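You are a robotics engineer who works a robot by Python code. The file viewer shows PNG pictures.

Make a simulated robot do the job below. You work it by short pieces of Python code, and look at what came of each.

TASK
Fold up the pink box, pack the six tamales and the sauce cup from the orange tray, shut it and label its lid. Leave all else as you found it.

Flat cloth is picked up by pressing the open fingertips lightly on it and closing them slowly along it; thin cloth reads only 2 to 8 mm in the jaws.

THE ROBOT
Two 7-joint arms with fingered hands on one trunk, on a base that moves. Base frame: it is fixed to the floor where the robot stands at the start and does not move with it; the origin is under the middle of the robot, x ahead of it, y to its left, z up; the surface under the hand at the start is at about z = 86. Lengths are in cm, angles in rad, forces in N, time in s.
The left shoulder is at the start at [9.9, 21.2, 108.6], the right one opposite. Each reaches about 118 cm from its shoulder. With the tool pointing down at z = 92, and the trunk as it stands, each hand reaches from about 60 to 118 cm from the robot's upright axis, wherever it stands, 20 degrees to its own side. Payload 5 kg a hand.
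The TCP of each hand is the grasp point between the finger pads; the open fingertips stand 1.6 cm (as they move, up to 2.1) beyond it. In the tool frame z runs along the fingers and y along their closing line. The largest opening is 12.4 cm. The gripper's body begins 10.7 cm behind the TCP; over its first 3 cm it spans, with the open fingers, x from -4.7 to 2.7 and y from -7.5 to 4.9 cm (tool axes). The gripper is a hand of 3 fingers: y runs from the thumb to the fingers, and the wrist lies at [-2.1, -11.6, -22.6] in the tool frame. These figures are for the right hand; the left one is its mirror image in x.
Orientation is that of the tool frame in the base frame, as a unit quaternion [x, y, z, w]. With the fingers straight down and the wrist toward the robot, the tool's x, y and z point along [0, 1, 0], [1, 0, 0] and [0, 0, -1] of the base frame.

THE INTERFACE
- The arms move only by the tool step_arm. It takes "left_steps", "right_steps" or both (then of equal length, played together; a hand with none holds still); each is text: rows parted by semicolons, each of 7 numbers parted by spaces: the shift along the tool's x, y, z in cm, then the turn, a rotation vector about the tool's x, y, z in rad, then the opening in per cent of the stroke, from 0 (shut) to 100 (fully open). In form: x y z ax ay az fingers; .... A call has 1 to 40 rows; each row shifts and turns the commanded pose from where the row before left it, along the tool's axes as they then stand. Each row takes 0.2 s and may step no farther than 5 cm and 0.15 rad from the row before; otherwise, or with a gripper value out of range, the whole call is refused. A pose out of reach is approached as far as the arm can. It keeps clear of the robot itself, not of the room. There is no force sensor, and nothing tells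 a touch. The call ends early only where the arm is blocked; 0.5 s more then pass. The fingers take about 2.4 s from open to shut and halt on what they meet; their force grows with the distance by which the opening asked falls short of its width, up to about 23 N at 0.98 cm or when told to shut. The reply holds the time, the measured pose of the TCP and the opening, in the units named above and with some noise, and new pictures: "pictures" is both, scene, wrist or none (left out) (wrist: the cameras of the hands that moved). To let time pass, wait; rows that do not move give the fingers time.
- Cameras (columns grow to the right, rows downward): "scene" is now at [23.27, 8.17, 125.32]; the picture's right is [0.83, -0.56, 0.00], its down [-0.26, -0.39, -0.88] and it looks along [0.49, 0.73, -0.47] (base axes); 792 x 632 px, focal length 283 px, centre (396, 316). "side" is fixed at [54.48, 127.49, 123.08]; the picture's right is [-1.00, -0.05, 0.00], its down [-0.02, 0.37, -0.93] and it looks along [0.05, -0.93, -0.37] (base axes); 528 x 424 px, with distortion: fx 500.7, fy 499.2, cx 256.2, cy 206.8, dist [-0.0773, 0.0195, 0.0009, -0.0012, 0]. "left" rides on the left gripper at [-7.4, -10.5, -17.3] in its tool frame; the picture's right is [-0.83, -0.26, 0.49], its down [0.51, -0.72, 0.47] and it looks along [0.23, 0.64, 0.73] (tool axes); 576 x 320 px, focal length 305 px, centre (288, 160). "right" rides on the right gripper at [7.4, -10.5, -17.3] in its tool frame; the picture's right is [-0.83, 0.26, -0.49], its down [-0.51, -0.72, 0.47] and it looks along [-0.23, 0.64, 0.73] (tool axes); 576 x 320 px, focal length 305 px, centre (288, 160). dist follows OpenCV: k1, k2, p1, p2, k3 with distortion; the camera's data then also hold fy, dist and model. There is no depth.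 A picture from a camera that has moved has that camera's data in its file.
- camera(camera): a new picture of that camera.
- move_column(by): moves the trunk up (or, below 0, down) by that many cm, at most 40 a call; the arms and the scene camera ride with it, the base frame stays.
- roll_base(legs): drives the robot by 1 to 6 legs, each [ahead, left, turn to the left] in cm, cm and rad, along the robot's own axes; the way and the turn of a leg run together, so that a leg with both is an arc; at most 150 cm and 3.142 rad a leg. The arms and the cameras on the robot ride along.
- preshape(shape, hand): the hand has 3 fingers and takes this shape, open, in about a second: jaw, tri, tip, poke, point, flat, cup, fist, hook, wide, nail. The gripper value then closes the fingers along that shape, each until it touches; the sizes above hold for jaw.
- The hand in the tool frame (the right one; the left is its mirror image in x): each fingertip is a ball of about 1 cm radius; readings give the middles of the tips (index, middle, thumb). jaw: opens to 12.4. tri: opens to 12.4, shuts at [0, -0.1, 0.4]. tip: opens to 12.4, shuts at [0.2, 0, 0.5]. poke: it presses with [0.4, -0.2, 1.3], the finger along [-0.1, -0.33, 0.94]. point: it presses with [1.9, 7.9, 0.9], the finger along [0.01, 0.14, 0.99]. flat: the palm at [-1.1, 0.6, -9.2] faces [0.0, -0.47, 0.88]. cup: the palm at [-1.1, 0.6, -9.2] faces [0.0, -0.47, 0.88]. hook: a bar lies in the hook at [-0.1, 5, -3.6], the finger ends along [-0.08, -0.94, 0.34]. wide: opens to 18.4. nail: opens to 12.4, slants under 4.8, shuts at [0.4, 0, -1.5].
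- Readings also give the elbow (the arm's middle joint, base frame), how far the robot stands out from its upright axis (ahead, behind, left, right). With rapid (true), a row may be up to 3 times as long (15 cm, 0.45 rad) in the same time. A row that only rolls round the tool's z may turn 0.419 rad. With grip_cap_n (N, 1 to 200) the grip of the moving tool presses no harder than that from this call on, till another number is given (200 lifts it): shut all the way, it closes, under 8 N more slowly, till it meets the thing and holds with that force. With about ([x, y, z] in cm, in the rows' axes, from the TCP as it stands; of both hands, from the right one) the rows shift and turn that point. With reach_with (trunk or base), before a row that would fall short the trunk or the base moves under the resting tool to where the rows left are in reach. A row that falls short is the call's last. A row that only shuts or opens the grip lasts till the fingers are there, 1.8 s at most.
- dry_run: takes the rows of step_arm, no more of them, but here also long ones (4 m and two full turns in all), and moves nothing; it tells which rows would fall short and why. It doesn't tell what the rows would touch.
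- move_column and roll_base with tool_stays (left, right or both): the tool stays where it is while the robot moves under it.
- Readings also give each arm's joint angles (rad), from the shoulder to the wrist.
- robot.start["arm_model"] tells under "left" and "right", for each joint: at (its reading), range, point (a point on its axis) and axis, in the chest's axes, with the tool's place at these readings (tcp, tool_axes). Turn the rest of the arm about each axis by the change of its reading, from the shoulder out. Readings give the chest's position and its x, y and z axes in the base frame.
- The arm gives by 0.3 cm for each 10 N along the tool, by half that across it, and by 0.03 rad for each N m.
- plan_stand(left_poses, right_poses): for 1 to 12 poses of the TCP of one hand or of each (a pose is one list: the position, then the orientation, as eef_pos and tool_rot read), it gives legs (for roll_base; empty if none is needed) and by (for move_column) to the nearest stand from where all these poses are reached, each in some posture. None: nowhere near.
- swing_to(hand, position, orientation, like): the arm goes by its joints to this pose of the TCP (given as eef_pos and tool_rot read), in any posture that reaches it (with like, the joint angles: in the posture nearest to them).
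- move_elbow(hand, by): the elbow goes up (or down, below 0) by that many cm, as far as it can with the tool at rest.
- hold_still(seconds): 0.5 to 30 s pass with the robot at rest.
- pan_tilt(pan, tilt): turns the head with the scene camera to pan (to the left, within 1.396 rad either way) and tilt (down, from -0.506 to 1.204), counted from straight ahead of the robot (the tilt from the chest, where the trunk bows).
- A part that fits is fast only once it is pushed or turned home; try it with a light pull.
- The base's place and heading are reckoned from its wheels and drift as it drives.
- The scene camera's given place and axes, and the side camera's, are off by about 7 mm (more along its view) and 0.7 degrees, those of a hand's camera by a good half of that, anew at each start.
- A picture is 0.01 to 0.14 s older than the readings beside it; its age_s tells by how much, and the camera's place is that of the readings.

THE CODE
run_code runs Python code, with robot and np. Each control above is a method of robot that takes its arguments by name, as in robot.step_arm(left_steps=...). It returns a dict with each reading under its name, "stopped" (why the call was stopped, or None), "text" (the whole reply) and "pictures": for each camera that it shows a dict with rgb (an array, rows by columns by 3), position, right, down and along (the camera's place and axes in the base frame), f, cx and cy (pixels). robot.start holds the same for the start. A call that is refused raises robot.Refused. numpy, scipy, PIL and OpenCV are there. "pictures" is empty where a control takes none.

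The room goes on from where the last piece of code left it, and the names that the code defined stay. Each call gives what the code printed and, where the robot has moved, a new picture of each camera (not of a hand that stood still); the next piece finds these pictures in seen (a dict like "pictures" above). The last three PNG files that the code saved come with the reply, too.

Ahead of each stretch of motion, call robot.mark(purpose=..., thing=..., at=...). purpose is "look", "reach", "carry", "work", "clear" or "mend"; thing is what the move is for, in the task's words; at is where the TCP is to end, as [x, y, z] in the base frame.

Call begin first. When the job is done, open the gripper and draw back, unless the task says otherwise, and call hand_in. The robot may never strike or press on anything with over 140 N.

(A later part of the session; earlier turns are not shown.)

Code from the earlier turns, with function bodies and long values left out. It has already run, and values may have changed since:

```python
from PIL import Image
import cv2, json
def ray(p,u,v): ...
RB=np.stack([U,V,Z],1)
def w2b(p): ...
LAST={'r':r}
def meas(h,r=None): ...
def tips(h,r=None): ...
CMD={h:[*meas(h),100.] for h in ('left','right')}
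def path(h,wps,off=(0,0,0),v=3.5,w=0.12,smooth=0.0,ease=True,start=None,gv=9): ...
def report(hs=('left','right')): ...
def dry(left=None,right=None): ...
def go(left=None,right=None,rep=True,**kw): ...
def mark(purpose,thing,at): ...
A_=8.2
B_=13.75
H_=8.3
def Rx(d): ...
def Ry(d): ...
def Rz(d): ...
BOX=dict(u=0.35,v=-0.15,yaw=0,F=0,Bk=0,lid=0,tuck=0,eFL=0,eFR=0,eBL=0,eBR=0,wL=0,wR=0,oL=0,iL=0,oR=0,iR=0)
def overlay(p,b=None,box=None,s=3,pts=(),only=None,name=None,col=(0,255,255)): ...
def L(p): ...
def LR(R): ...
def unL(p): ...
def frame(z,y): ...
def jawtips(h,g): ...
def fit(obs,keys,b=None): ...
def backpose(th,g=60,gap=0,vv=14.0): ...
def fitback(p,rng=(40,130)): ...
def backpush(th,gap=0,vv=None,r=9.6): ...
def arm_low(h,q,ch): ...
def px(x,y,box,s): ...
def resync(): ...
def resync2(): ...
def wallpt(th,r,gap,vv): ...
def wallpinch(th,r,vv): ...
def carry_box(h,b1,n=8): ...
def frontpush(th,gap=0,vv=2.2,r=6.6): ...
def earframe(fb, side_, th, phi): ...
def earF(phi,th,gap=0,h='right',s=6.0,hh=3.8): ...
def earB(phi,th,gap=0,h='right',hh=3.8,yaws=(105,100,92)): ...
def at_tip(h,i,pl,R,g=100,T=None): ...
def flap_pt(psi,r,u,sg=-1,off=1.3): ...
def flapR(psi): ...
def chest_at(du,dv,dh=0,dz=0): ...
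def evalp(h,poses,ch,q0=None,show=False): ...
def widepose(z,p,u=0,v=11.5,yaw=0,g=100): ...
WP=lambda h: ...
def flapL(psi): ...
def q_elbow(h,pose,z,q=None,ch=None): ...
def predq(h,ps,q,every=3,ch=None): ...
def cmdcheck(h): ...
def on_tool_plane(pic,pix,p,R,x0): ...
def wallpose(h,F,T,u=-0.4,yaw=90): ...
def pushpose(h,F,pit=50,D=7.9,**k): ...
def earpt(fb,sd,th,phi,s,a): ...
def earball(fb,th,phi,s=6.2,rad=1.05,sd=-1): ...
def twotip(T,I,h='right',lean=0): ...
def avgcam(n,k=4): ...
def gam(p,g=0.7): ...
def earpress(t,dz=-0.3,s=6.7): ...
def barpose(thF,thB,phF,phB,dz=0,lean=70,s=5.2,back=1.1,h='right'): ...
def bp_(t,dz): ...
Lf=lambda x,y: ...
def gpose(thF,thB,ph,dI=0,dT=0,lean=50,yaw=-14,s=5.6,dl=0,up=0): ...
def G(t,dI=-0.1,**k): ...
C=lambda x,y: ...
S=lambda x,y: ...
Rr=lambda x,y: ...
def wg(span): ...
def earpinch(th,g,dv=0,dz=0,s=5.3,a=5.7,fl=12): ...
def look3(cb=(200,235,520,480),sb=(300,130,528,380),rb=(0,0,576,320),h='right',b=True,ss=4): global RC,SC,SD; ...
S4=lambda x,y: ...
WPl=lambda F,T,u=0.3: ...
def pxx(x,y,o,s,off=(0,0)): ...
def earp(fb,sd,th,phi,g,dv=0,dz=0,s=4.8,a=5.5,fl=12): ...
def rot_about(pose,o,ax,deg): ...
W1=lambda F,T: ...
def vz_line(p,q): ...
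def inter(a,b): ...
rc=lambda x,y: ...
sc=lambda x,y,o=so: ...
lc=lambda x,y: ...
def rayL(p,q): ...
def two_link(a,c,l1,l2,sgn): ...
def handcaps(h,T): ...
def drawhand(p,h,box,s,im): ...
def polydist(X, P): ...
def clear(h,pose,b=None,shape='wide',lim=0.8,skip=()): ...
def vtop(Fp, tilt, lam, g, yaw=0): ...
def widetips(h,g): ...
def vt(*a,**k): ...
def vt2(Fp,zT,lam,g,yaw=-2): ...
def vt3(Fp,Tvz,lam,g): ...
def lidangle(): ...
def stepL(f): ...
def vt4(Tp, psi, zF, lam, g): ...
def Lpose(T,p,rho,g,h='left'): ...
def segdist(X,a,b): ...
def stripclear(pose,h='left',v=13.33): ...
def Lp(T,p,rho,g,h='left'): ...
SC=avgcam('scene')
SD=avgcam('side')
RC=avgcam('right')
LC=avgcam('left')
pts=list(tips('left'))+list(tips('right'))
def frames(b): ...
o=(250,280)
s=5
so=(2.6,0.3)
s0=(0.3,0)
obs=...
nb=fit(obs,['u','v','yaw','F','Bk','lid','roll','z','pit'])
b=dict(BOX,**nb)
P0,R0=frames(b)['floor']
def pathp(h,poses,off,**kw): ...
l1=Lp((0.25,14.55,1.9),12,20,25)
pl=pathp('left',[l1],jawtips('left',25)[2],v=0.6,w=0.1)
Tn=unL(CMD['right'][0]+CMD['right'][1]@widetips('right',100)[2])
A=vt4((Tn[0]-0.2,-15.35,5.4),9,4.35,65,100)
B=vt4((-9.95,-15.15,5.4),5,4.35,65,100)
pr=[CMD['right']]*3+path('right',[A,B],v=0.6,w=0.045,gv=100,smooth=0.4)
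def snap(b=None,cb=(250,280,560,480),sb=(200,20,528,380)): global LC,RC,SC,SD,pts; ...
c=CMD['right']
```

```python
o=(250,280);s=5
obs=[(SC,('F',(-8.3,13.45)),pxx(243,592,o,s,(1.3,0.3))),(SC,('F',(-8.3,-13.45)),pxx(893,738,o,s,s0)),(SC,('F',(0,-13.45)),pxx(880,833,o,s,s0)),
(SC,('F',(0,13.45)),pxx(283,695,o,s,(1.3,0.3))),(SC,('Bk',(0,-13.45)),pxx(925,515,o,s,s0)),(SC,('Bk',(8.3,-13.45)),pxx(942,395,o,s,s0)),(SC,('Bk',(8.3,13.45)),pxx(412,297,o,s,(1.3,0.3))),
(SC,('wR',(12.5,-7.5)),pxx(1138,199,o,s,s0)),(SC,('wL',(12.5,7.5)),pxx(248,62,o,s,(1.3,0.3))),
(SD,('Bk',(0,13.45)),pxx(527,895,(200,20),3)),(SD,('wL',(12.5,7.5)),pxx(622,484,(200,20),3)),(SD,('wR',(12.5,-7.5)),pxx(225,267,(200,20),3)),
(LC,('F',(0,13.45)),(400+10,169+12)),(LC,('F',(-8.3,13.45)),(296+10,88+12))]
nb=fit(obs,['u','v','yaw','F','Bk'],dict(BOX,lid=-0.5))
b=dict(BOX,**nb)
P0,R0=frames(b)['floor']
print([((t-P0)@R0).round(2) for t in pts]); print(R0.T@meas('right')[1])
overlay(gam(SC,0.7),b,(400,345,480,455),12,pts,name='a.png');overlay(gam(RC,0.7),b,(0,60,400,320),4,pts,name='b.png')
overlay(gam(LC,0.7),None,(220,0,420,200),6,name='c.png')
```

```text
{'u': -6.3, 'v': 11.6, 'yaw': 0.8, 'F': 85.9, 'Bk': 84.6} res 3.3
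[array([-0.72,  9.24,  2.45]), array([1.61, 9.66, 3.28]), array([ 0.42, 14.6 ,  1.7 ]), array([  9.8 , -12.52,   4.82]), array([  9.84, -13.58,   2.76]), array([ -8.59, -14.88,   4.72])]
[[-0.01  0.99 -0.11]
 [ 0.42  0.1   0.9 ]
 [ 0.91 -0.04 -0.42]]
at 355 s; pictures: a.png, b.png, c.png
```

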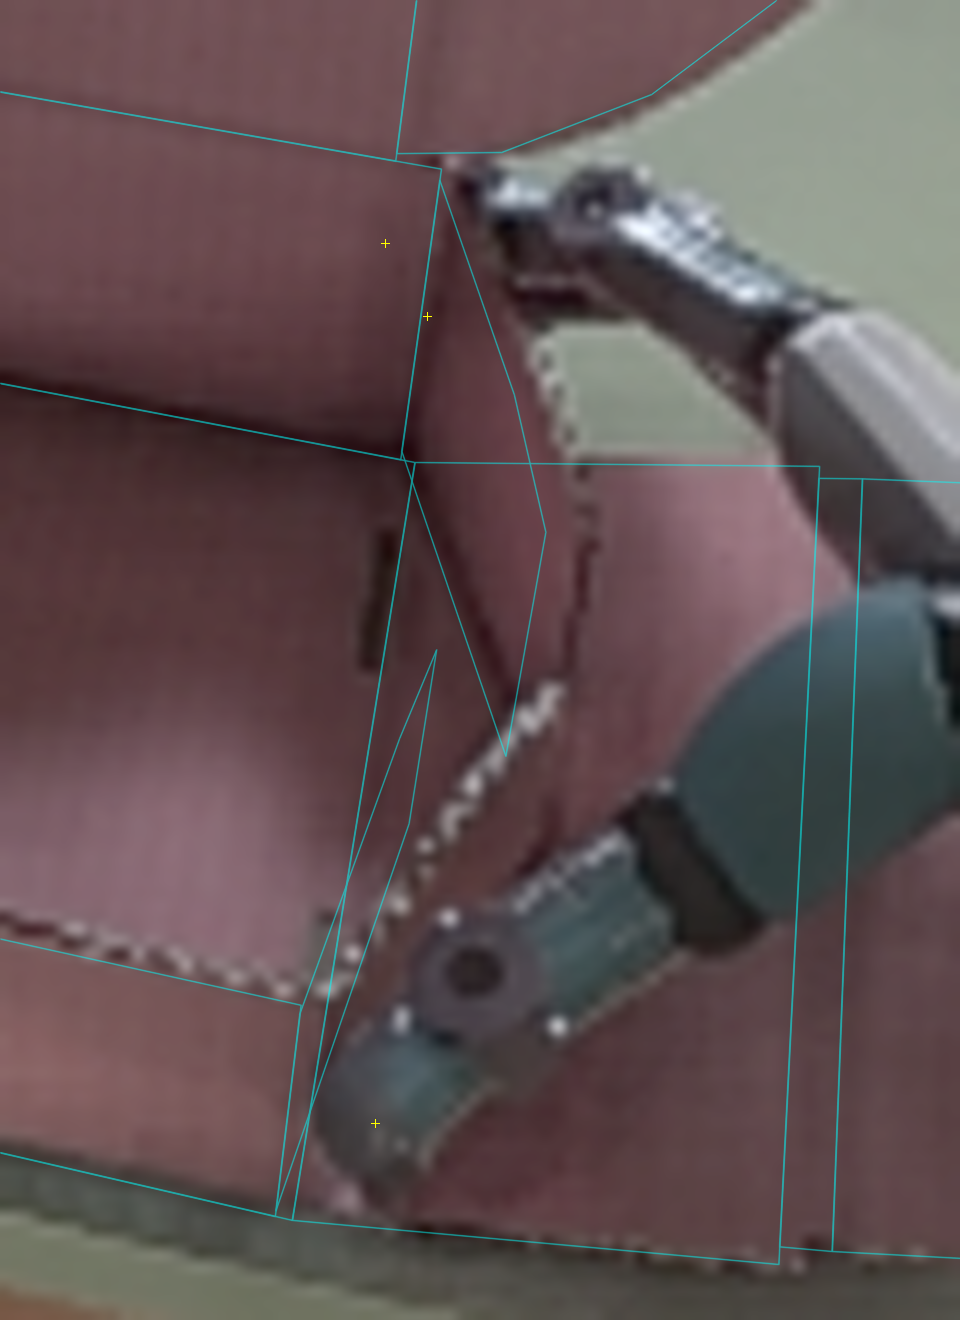

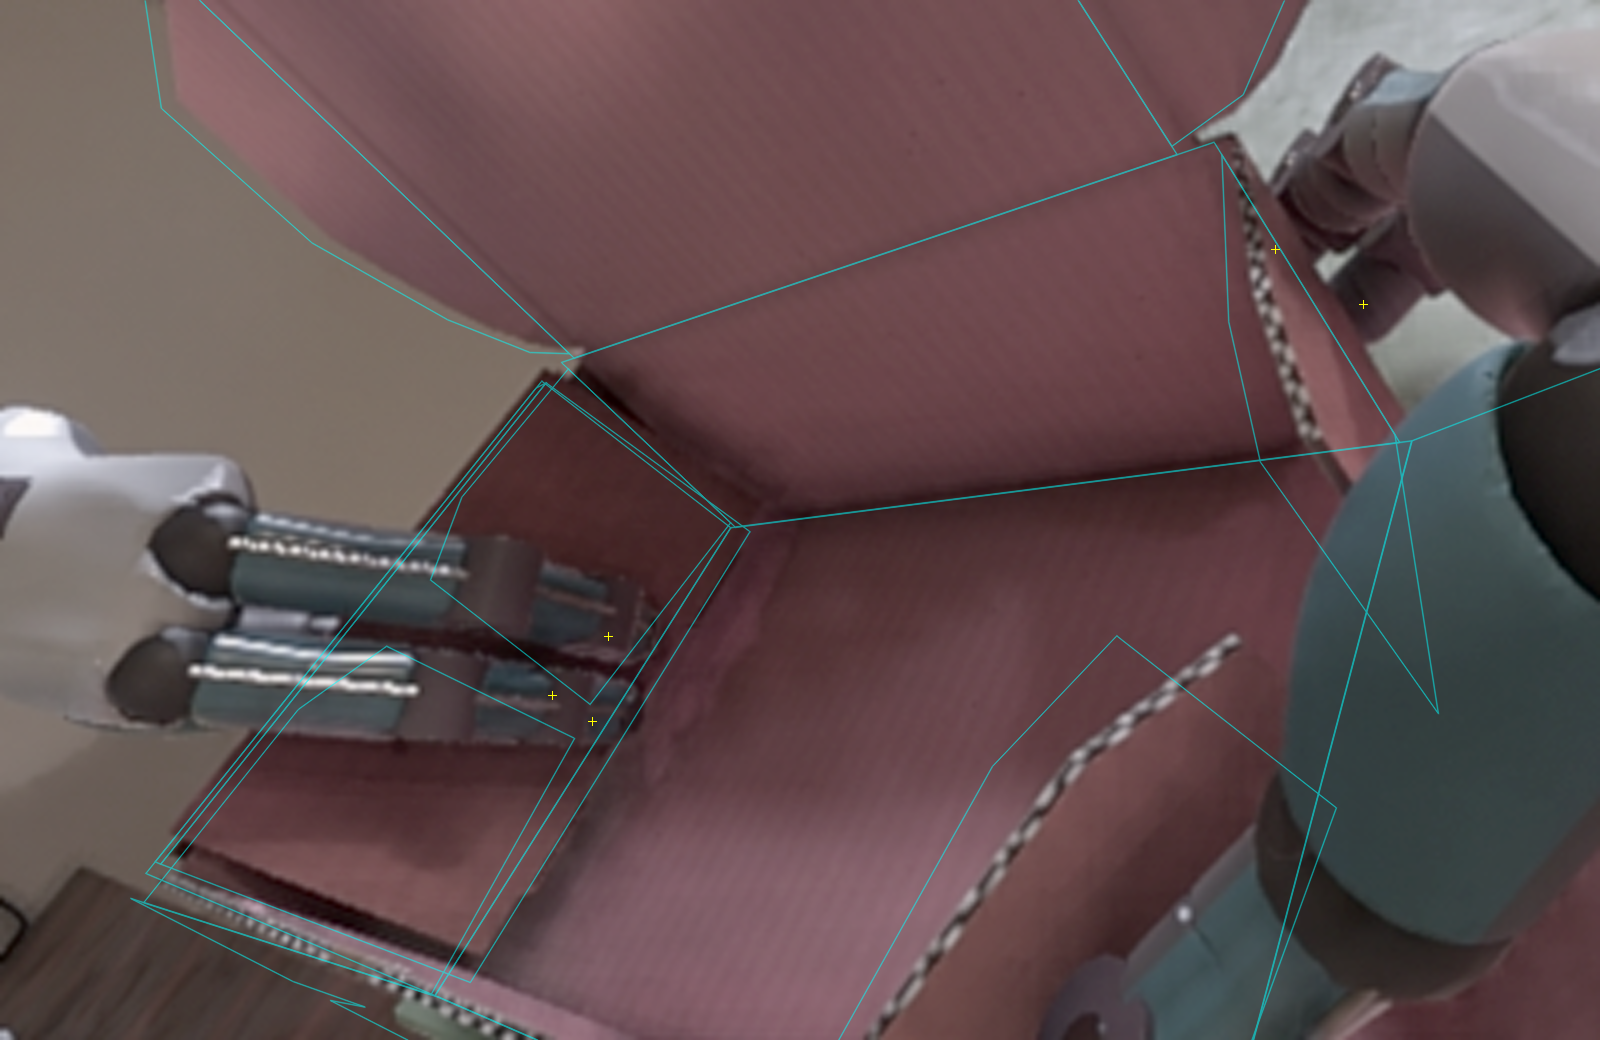

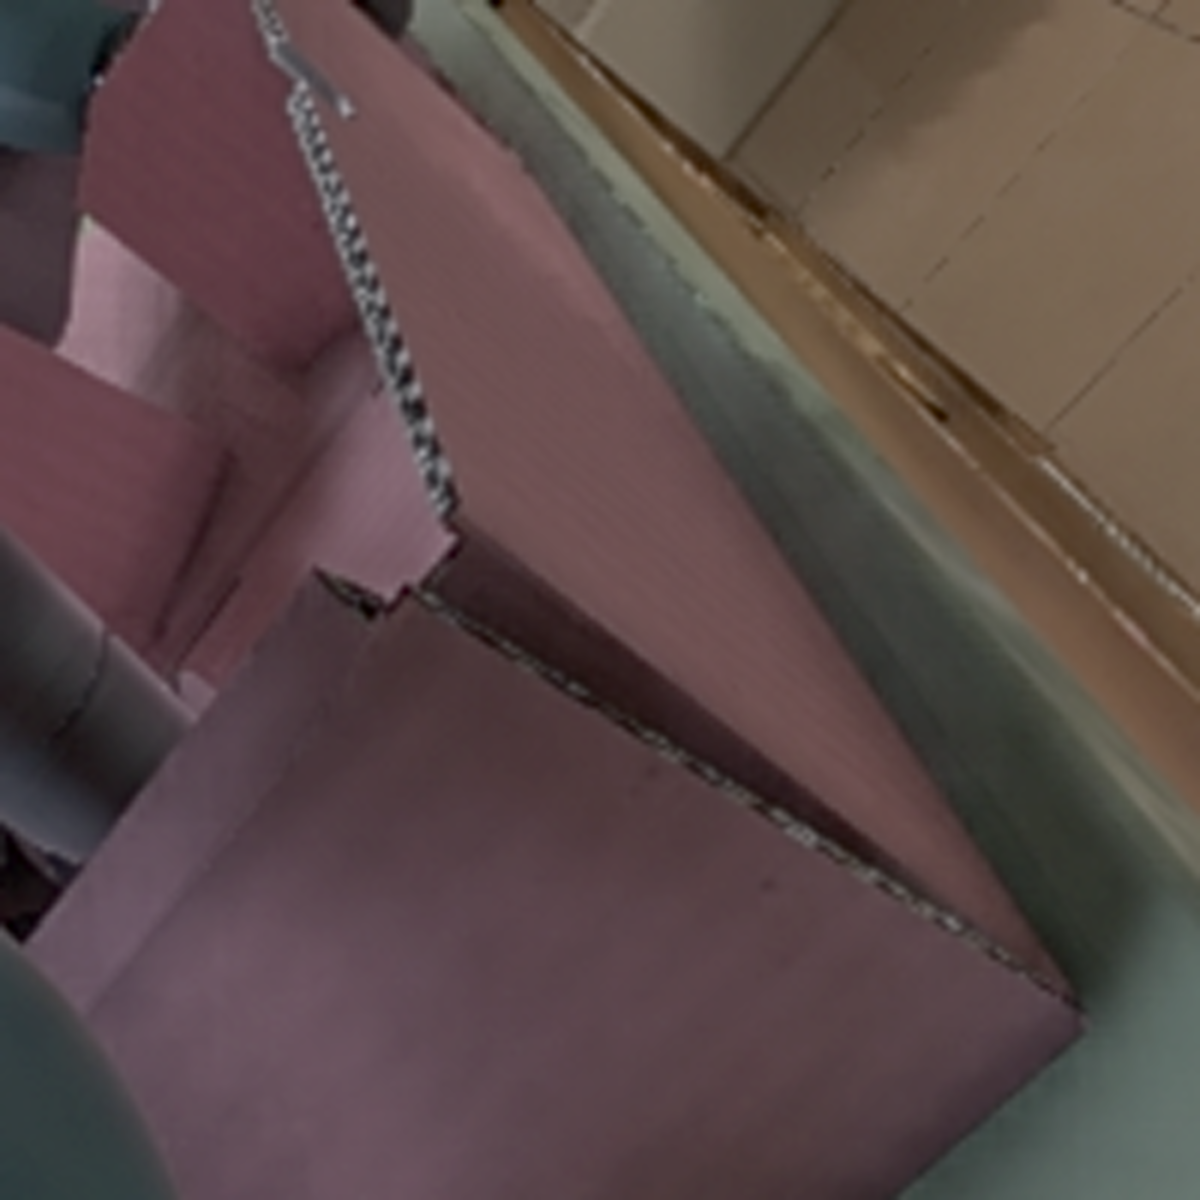

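```python
p,R=meas('right')
def onplane(pic,px,x0,p=p,R=R):
    o_=w2b(pic['position']);d=RB.T@ray(pic,*px);o_=(o_-p)@R;d=d@R;t=(x0-o_[0])/d[0];return (o_+t*d).round(2)
print('tip90',onplane(SC,pxx(378,1112,(400,345),12,s0),0),'DIP90',onplane(SC,pxx(473,970,(400,345),12,s0),1.0),'kn',onplane(SC,pxx(690,875,(400,345),12,s0),0.3))
print('tip100',onplane(SC,pxx(927,808,(250,280),5,s0),0),'DIP100',onplane(SC,pxx(950,738,(250,280),5,s0),1.0),'kn',onplane(SC,pxx(1042,690,(250,280),5,s0),0.3))
print('PIP90',onplane(SC,pxx(595,203,(400,345),12,s0),1.9),'MCP',onplane(SC,pxx(800,350,(400,345),12,s0),1.2))
print('PIP100',onplane(SC,pxx(1012,403,(250,280),5,s0),1.9),'DIP100',onplane(SC,pxx(960,392,(250,280),5,s0),1.8))
for g in (90,100):
    print([(c[3],c[0].round(1),c[1].round(1)) for c in handcaps('right',widetips('right',g)) if c[3] in('f0','th1','th2')])
```

```text
tip90 [ 0.  -9.2 -1.1] DIP90 [ 1.   -7.52 -3.06] kn [ 0.3  -5.85 -6.56]
tip100 [  0.   -10.11  -1.93] DIP100 [ 1.   -7.93 -3.2 ] kn [ 0.3  -5.91 -6.75]
PIP90 [ 1.9   8.02 -5.74] MCP [ 1.2   4.   -9.32]
PIP100 [ 1.9   8.23 -6.44] DIP100 [ 1.8   9.76 -3.85]
[('f0', array([ 0.9,  4.6, -8.8]), array([ 0.9,  9.4, -5.9])), ('f0', array([ 0.9,  9.4, -5.9]), array([ 0.9,  9.6, -2.9])), ('f0', array([ 0.9,  9.6, -2.9]), array([ 0.9,  9.2, -0.8])), ('th1', array([ 0. , -6.9, -5.8]), array([ 0. , -8. , -2.6])), ('th2', array([ 0. , -8. , -2.6]), array([ 0. , -9.3, -0.8]))]
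[('f0', array([ 0.9,  4.6, -8.8]), array([ 0.9,  9.9, -7. ])), ('f0', array([ 0.9,  9.9, -7. ]), array([ 0.9, 10.4, -4. ])), ('f0', array([ 0.9, 10.4, -4. ]), array([ 0.9, 10.1, -1.8])), ('th1', array([ 0. , -7.8, -6.7]), array([ 0. , -8.5, -3.4])), ('th2', array([ 0. , -8.5, -3.4]), array([  0. , -10.2,  -1.9]))]
at 355 s; pictures: none, as the robot has not moved
```

```python
BOX.update(nb);BOX['lid']=-0.5
c=CMD['right'];d=Rz(BOX['yaw'])@np.array([-0.2,0.55,0.0])
mark('mend','pink box',c[0]+d)
go(right=[[c[0],c[1],100],[c[0]+0.4*d,c[1],100],[c[0]+0.8*d,c[1],100],[c[0]+d,c[1],100],[c[0]+d,c[1],100]])
snap()
overlay(gam(SC,0.7),BOX,(400,345,480,455),12,pts,name='b.png');
```

```text
right tcp [-5.77 -0.71  4.24] err [ 0.04 -0.08 -0.12] rot err [ 0.17  0.08 -0.07] w 18.33 elbow [-39. -60.  14.] q [ 0.91  0.84 -1.04  2.09  0.73 -0.39  1.45]
   tips [[4.44, -0.87, 5.39], [4.56, -1.86, 3.21], [-15.75, -3.7, 5.4]]
R tips local [array([ 10.57, -12.63,   5.39]), array([ 10.67, -13.61,   3.21]), array([ -9.66, -15.18,   5.4 ])] [[0.8, 10.07, -1.87], [-1.59, 10.15, -1.86], [-0.04, -10.3, -1.96]]
L tips local [array([-0.72,  9.23,  2.57]), array([1.61, 9.49, 3.38]), array([ 0.5 , 14.46,  1.93])] [[-0.86, 2.41, 0.52], [1.61, 2.19, 0.52], [0.17, -2.9, 0.46]]
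at 357 s; pictures: scene, right, side, a.png, c.png, b.png
```

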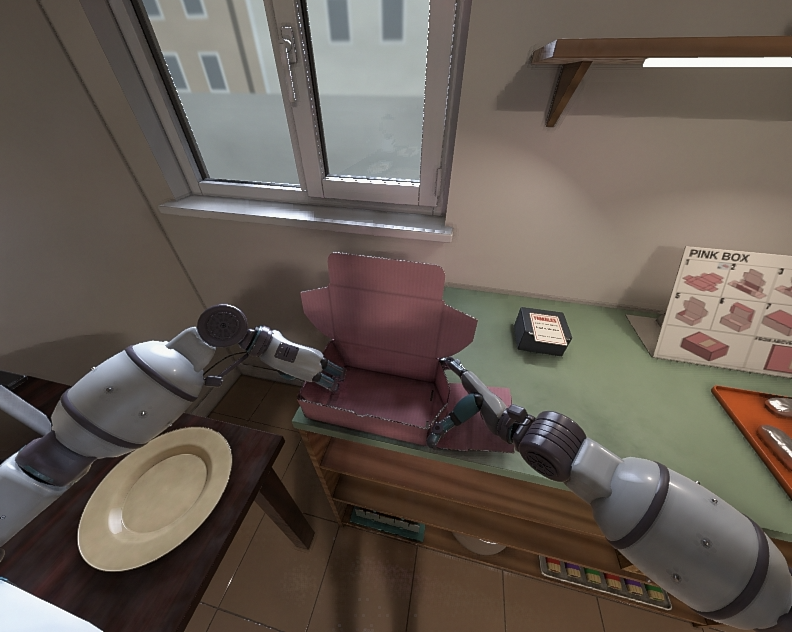

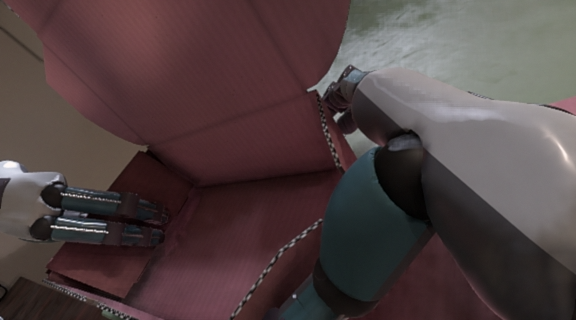

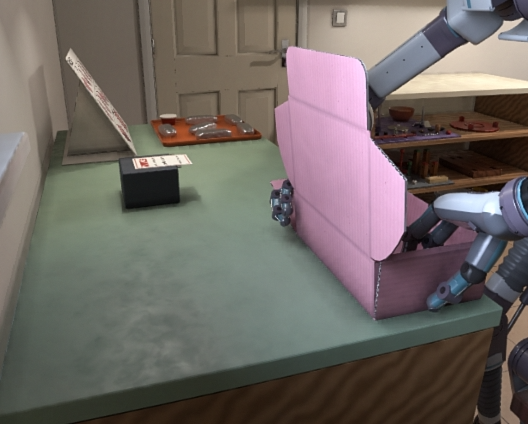

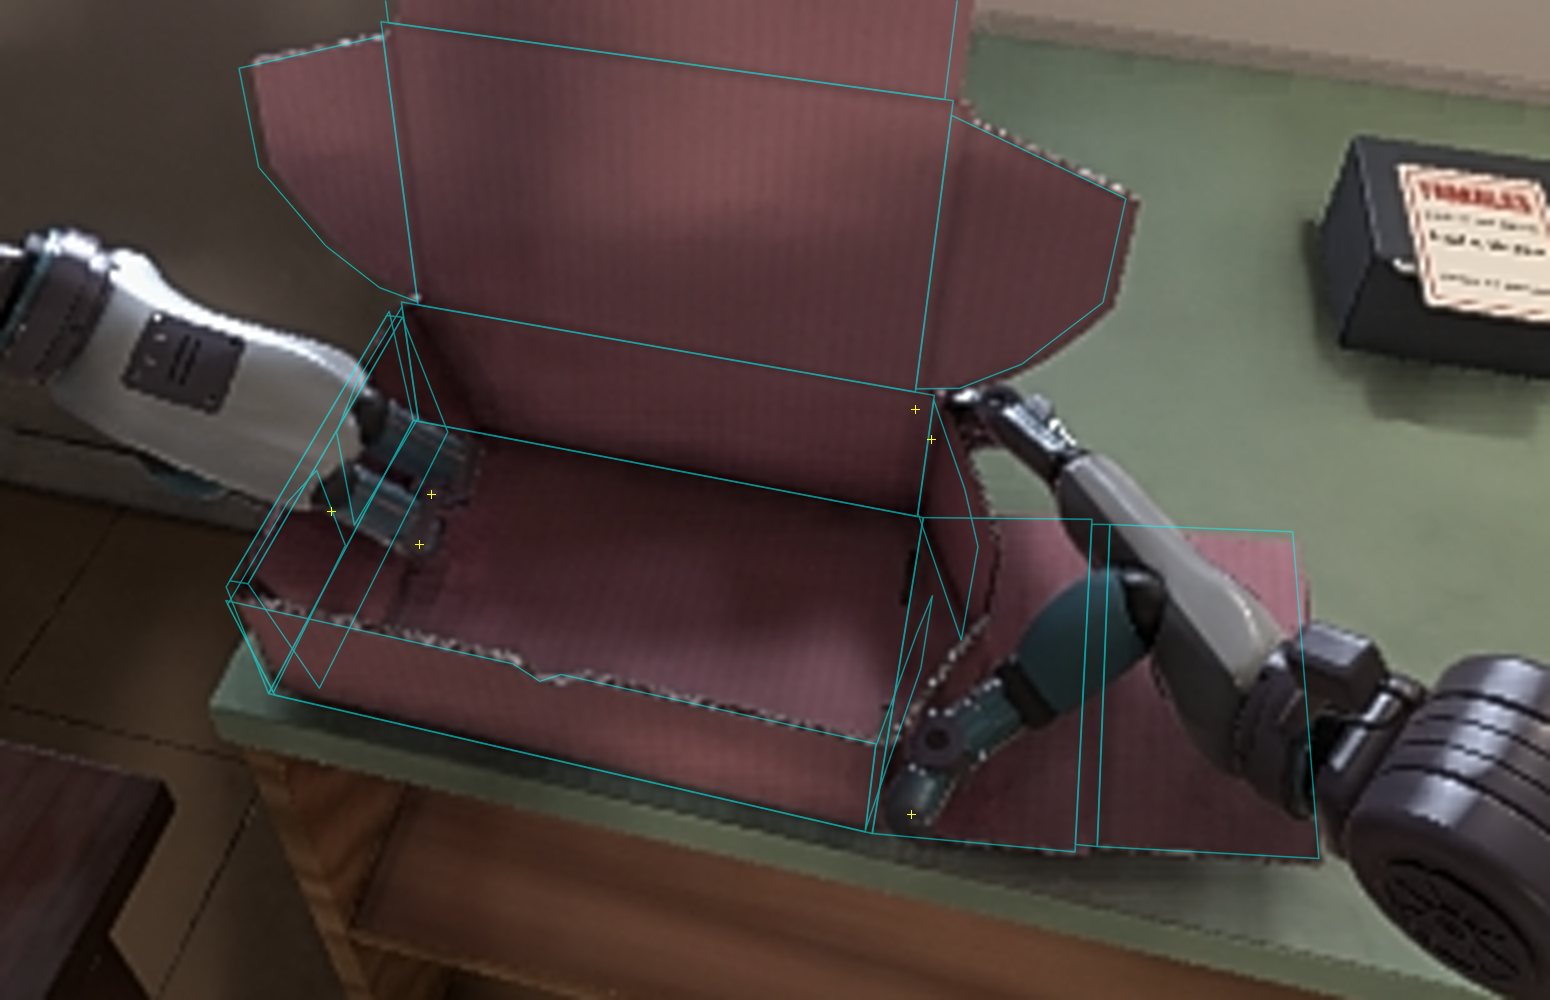

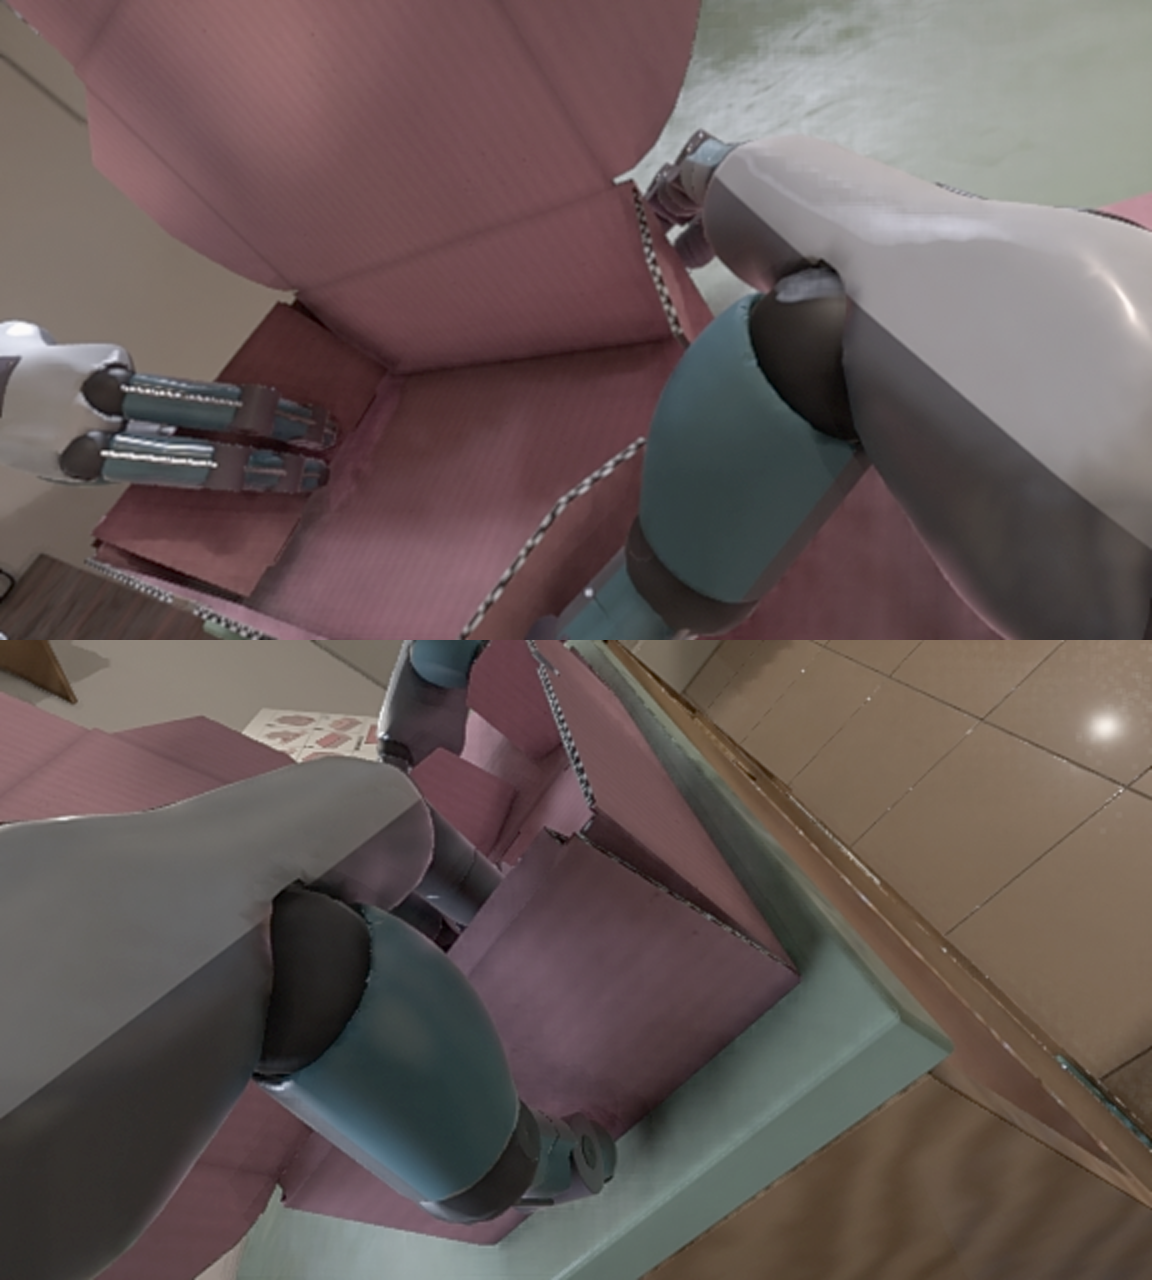

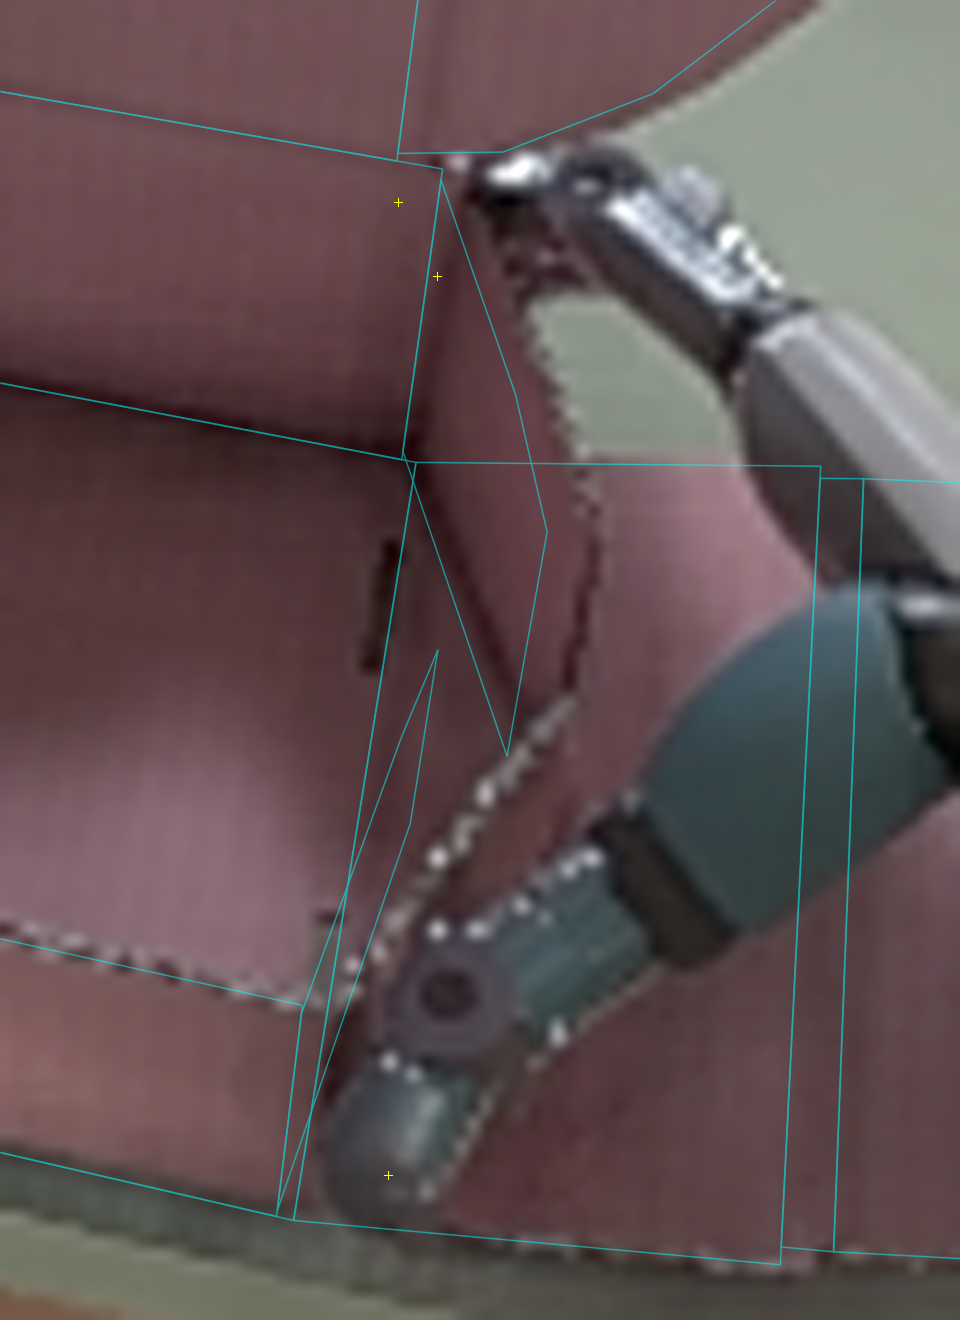

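```python
mark('work','pink box',CMD['right'][0])
c=CMD['right']
go(right=[[c[0],c[1],82],[c[0],c[1],82],[c[0],c[1],82]])
snap()
overlay(gam(SC,0.7),BOX,(400,345,480,455),12,pts,name='a.png');
```

```text
right tcp [-5.79 -0.77  4.21] err [ 0.02 -0.14 -0.15] rot err [ 0.17  0.08 -0.07] w 17.05 elbow [-39. -60.  13.] q [ 0.91  0.84 -1.04  2.09  0.74 -0.39  1.45]
   tips [[3.25, -0.21, 4.98], [3.38, -1.19, 2.78], [-15.32, -3.35, 5.18]]
R tips local [array([  9.39, -11.94,   4.98]), array([  9.51, -12.93,   2.78]), array([ -9.22, -14.83,   5.18])] [[0.78, 9.01, -0.92], [-1.63, 9.1, -0.9], [-0.05, -9.8, -1.57]]
L tips local [array([-0.72,  9.24,  2.57]), array([1.61, 9.5 , 3.38]), array([ 0.51, 14.47,  1.93])] [[-0.86, 2.41, 0.52], [1.61, 2.19, 0.52], [0.17, -2.9, 0.46]]
at 358 s; pictures: scene, right, side, b.png, c.png, a.png
```

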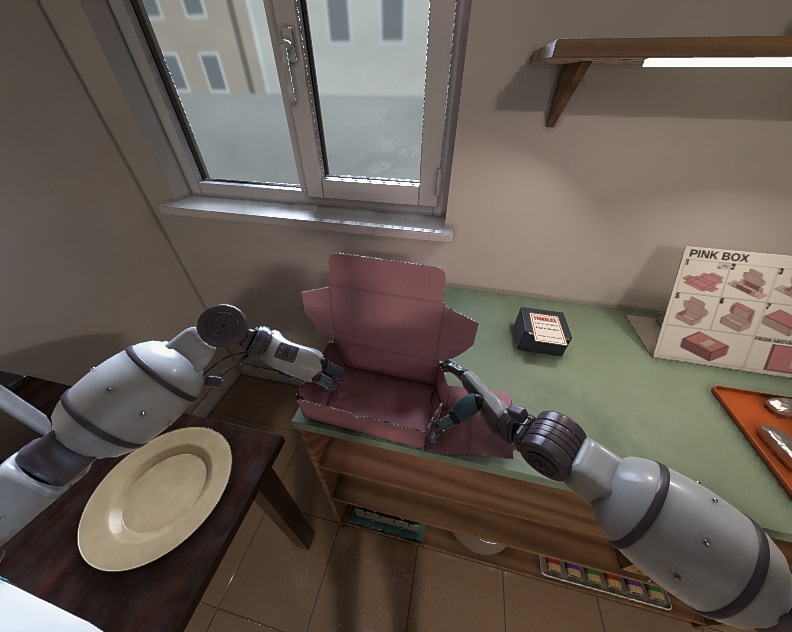

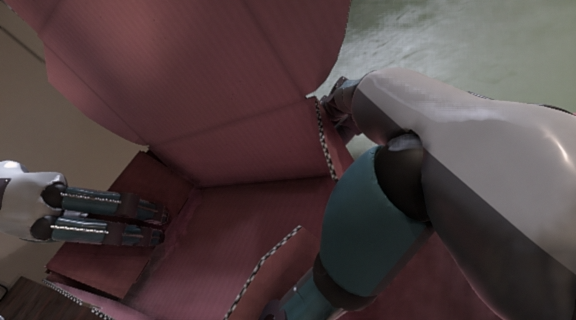

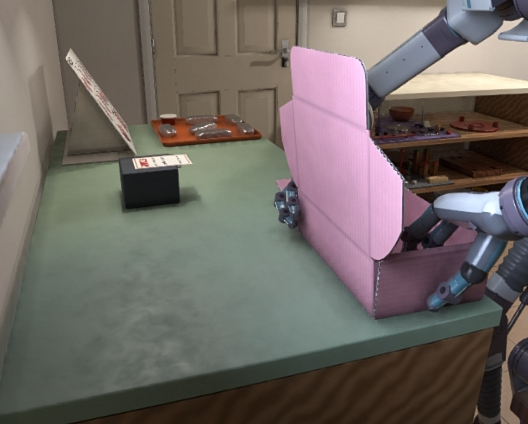

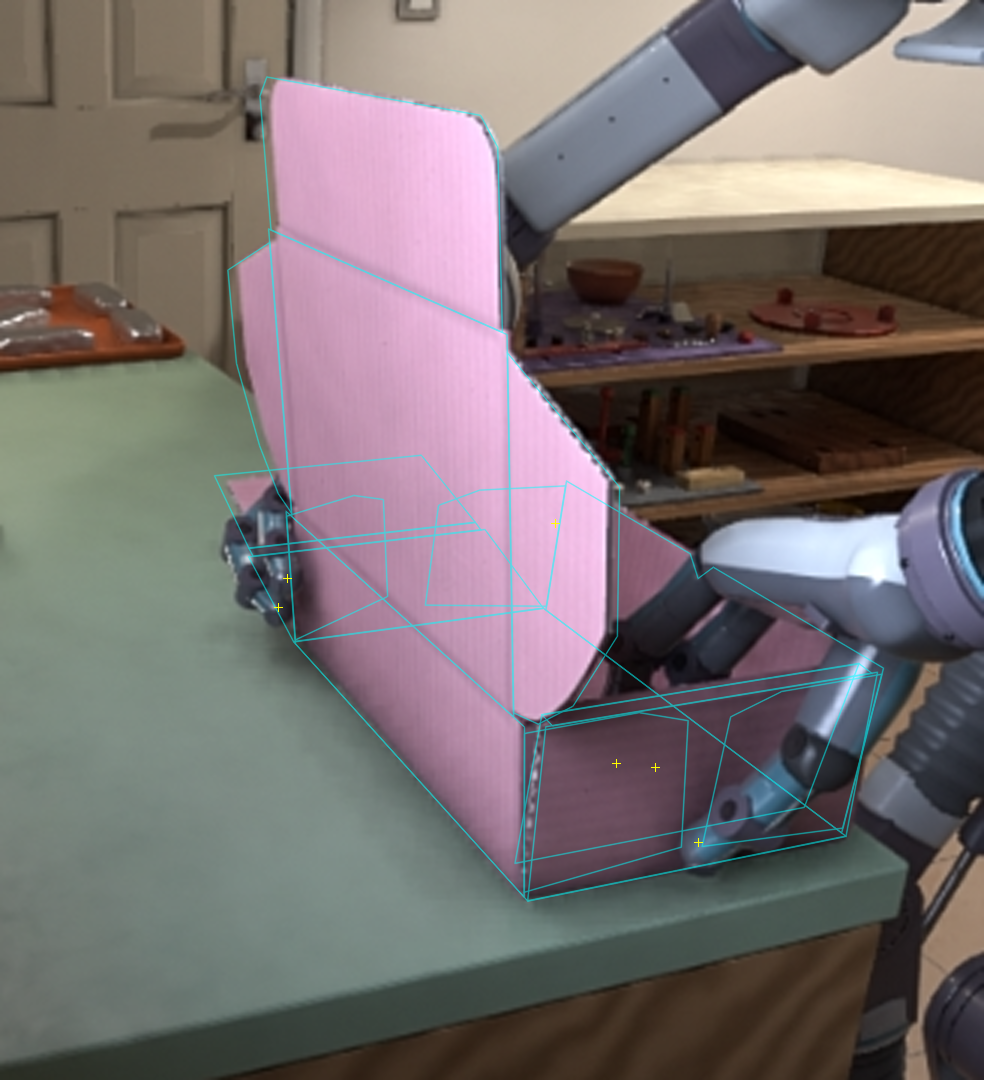

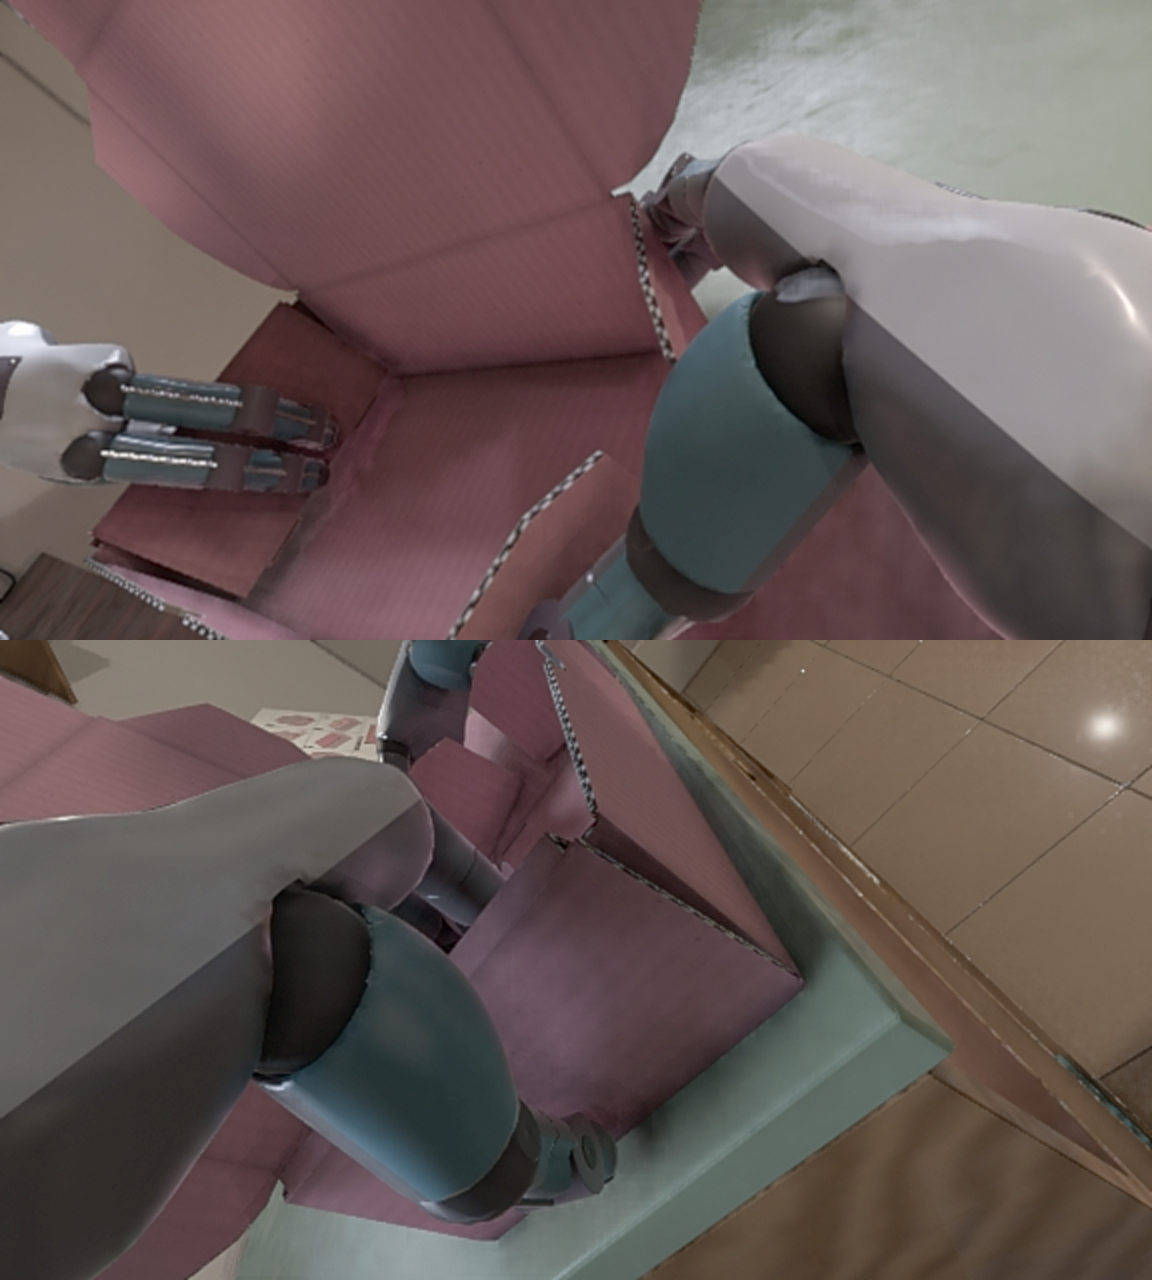

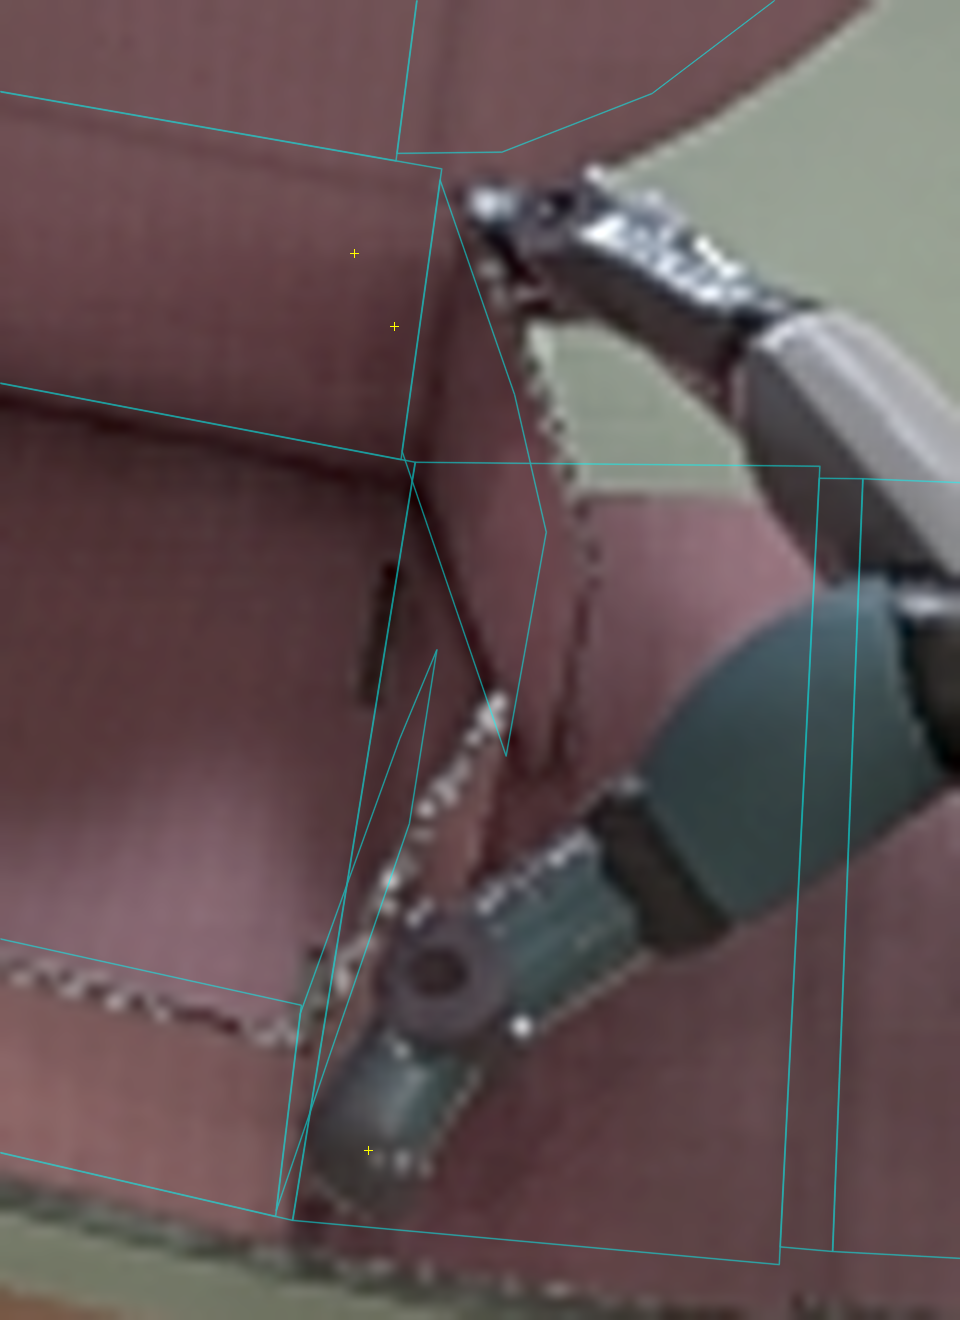

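```python
def atz(pic,px,z):
    o_=w2b(pic['position']);d=RB.T@ray(pic,*px);return o_+d*(z-o_[2])/d[2]
o=(400,345);s=12
P={'Ft':atz(SC,pxx(308,1042,o,s,s0),8.42),'Fb':atz(SC,pxx(292,1250,o,s,s0),0.05),'Bt':atz(SC,pxx(468,195,o,s,s0),8.4),'Bb':atz(SC,pxx(418,487,o,s,s0),0.28),'thumb':atz(SC,pxx(372,1148,o,s,s0),5.18)}
for k,v_ in P.items(): print(k,v_.round(2),unL(v_).round(2))
print(tips('right'))
```

```text
Ft [-15.49  -2.12   8.42] [ -9.37 -13.6    8.42]
Fb [-14.8   -2.28   0.05] [ -8.68 -13.77   0.05]
Bt [ 2.31 -2.25  8.4 ] [  8.43 -13.97   8.4 ]
Bb [ 1.35 -2.12  0.28] [  7.47 -13.83   0.28]
thumb [-15.28  -3.34   5.18] [ -9.17 -14.83   5.18]
[[  3.25  -0.21   4.98]
 [  3.38  -1.19   2.78]
 [-15.32  -3.35   5.18]]
at 358 s; pictures: none, as the robot has not moved
```

```python
BOX.update(u=-6.55,v=11.3,yaw=-0.3,F=85.3,Bk=83.5,eFR=70,eBR=63)
T0=unL([-16.75,-3.3,5.4]);T1=unL([-16.7,-2.7,5.4]);T2=unL([-16.65,-1.45,5.4])
A=vt4(T0,3.8,4.35,65,100);B=vt4(T1,3.8,4.35,65,100);C=vt4(T2,3.8,4.35,65,100)
c=CMD['right'];st=[c[0],c[1],100]
pr=[st]+path('right',[A,B,C],v=0.5,w=0.03,start=st,smooth=0.5)
print(len(pr));print([(q[0]+q[1]@widetips('right',100)[2]).round(2) for q in pr]);print([(q[0]+q[1]@widetips('right',100)[0]).round(2) for q in pr])
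dry(right=pr)
mark('mend','pink box',C[0])
go(right=pr)
snap()
overlay(gam(SC,0.7),BOX,(400,345,480,455),12,pts,name='a.png');report(('left',))
```

```text
9
[array([-15.68,  -3.54,   5.52]), array([-15.86,  -3.48,   5.52]), array([-16.22,  -3.37,   5.52]), array([-16.64,  -3.09,   5.52]), array([-16.71,  -2.75,   5.52]), array([-16.69,  -2.29,   5.52]), array([-16.67,  -1.83,   5.52]), array([-16.66,  -1.51,   5.52]), array([-16.65,  -1.35,   5.52])]
[array([ 4.43, -0.72,  5.58]), array([ 4.27, -0.86,  5.58]), array([ 3.96, -1.13,  5.58]), array([ 3.59, -1.42,  5.58]), array([ 3.52, -1.09,  5.58]), array([ 3.54, -0.64,  5.58]), array([ 3.56, -0.18,  5.58]), array([3.57, 0.14, 5.58]), array([3.58, 0.31, 5.58])]
right 9 every row is in reach
right fingertips at the last pose, as now bent (base frame): [[51.3, 49.6, 91.1], [51.6, 48.7, 88.8], [34.2, 41.6, 91.3]]
right tcp [-6.65  0.54  4.28] err [-0.02 -0.44 -0.08] rot err [0.09 0.18 0.75] w 18.32 elbow [-40. -59.  11.] q [ 0.82  0.79 -0.96  2.13  0.61 -0.47  1.53]
   tips [[3.56, -0.04, 5.42], [3.64, -1.03, 3.18], [-16.87, -2.09, 5.42]]
R tips local [array([ 10.17, -11.29,   5.42]), array([ 10.25, -12.28,   3.18]), array([-10.25, -13.44,   5.42])] [[0.82, 10.09, -1.86], [-1.63, 10.18, -1.82], [-0.11, -10.42, -2.01]]
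L tips local [array([-0.71,  9.72,  2.61]), array([ 1.62, 10.02,  3.42]), array([ 0.44, 15.38,  2.07])] [[-0.86, 2.41, 0.52], [1.61, 2.19, 0.52], [0.22, -3.28, 0.32]]
left tcp [-6.48 23.52  2.92] err [-0.03  0.2   0.14] rot err [ 0.13 -0.09  0.02] w 3.14 elbow [-53.  54.  14.] q [ 0.41  0.92 -0.06  2.02  1.65 -1.2  -1.35]
   tips [[-7.21, 21.03, 2.61], [-4.88, 21.32, 3.42], [-6.03, 26.68, 2.07]]
at 361 s; pictures: scene, right, side, b.png, c.png, a.png
```

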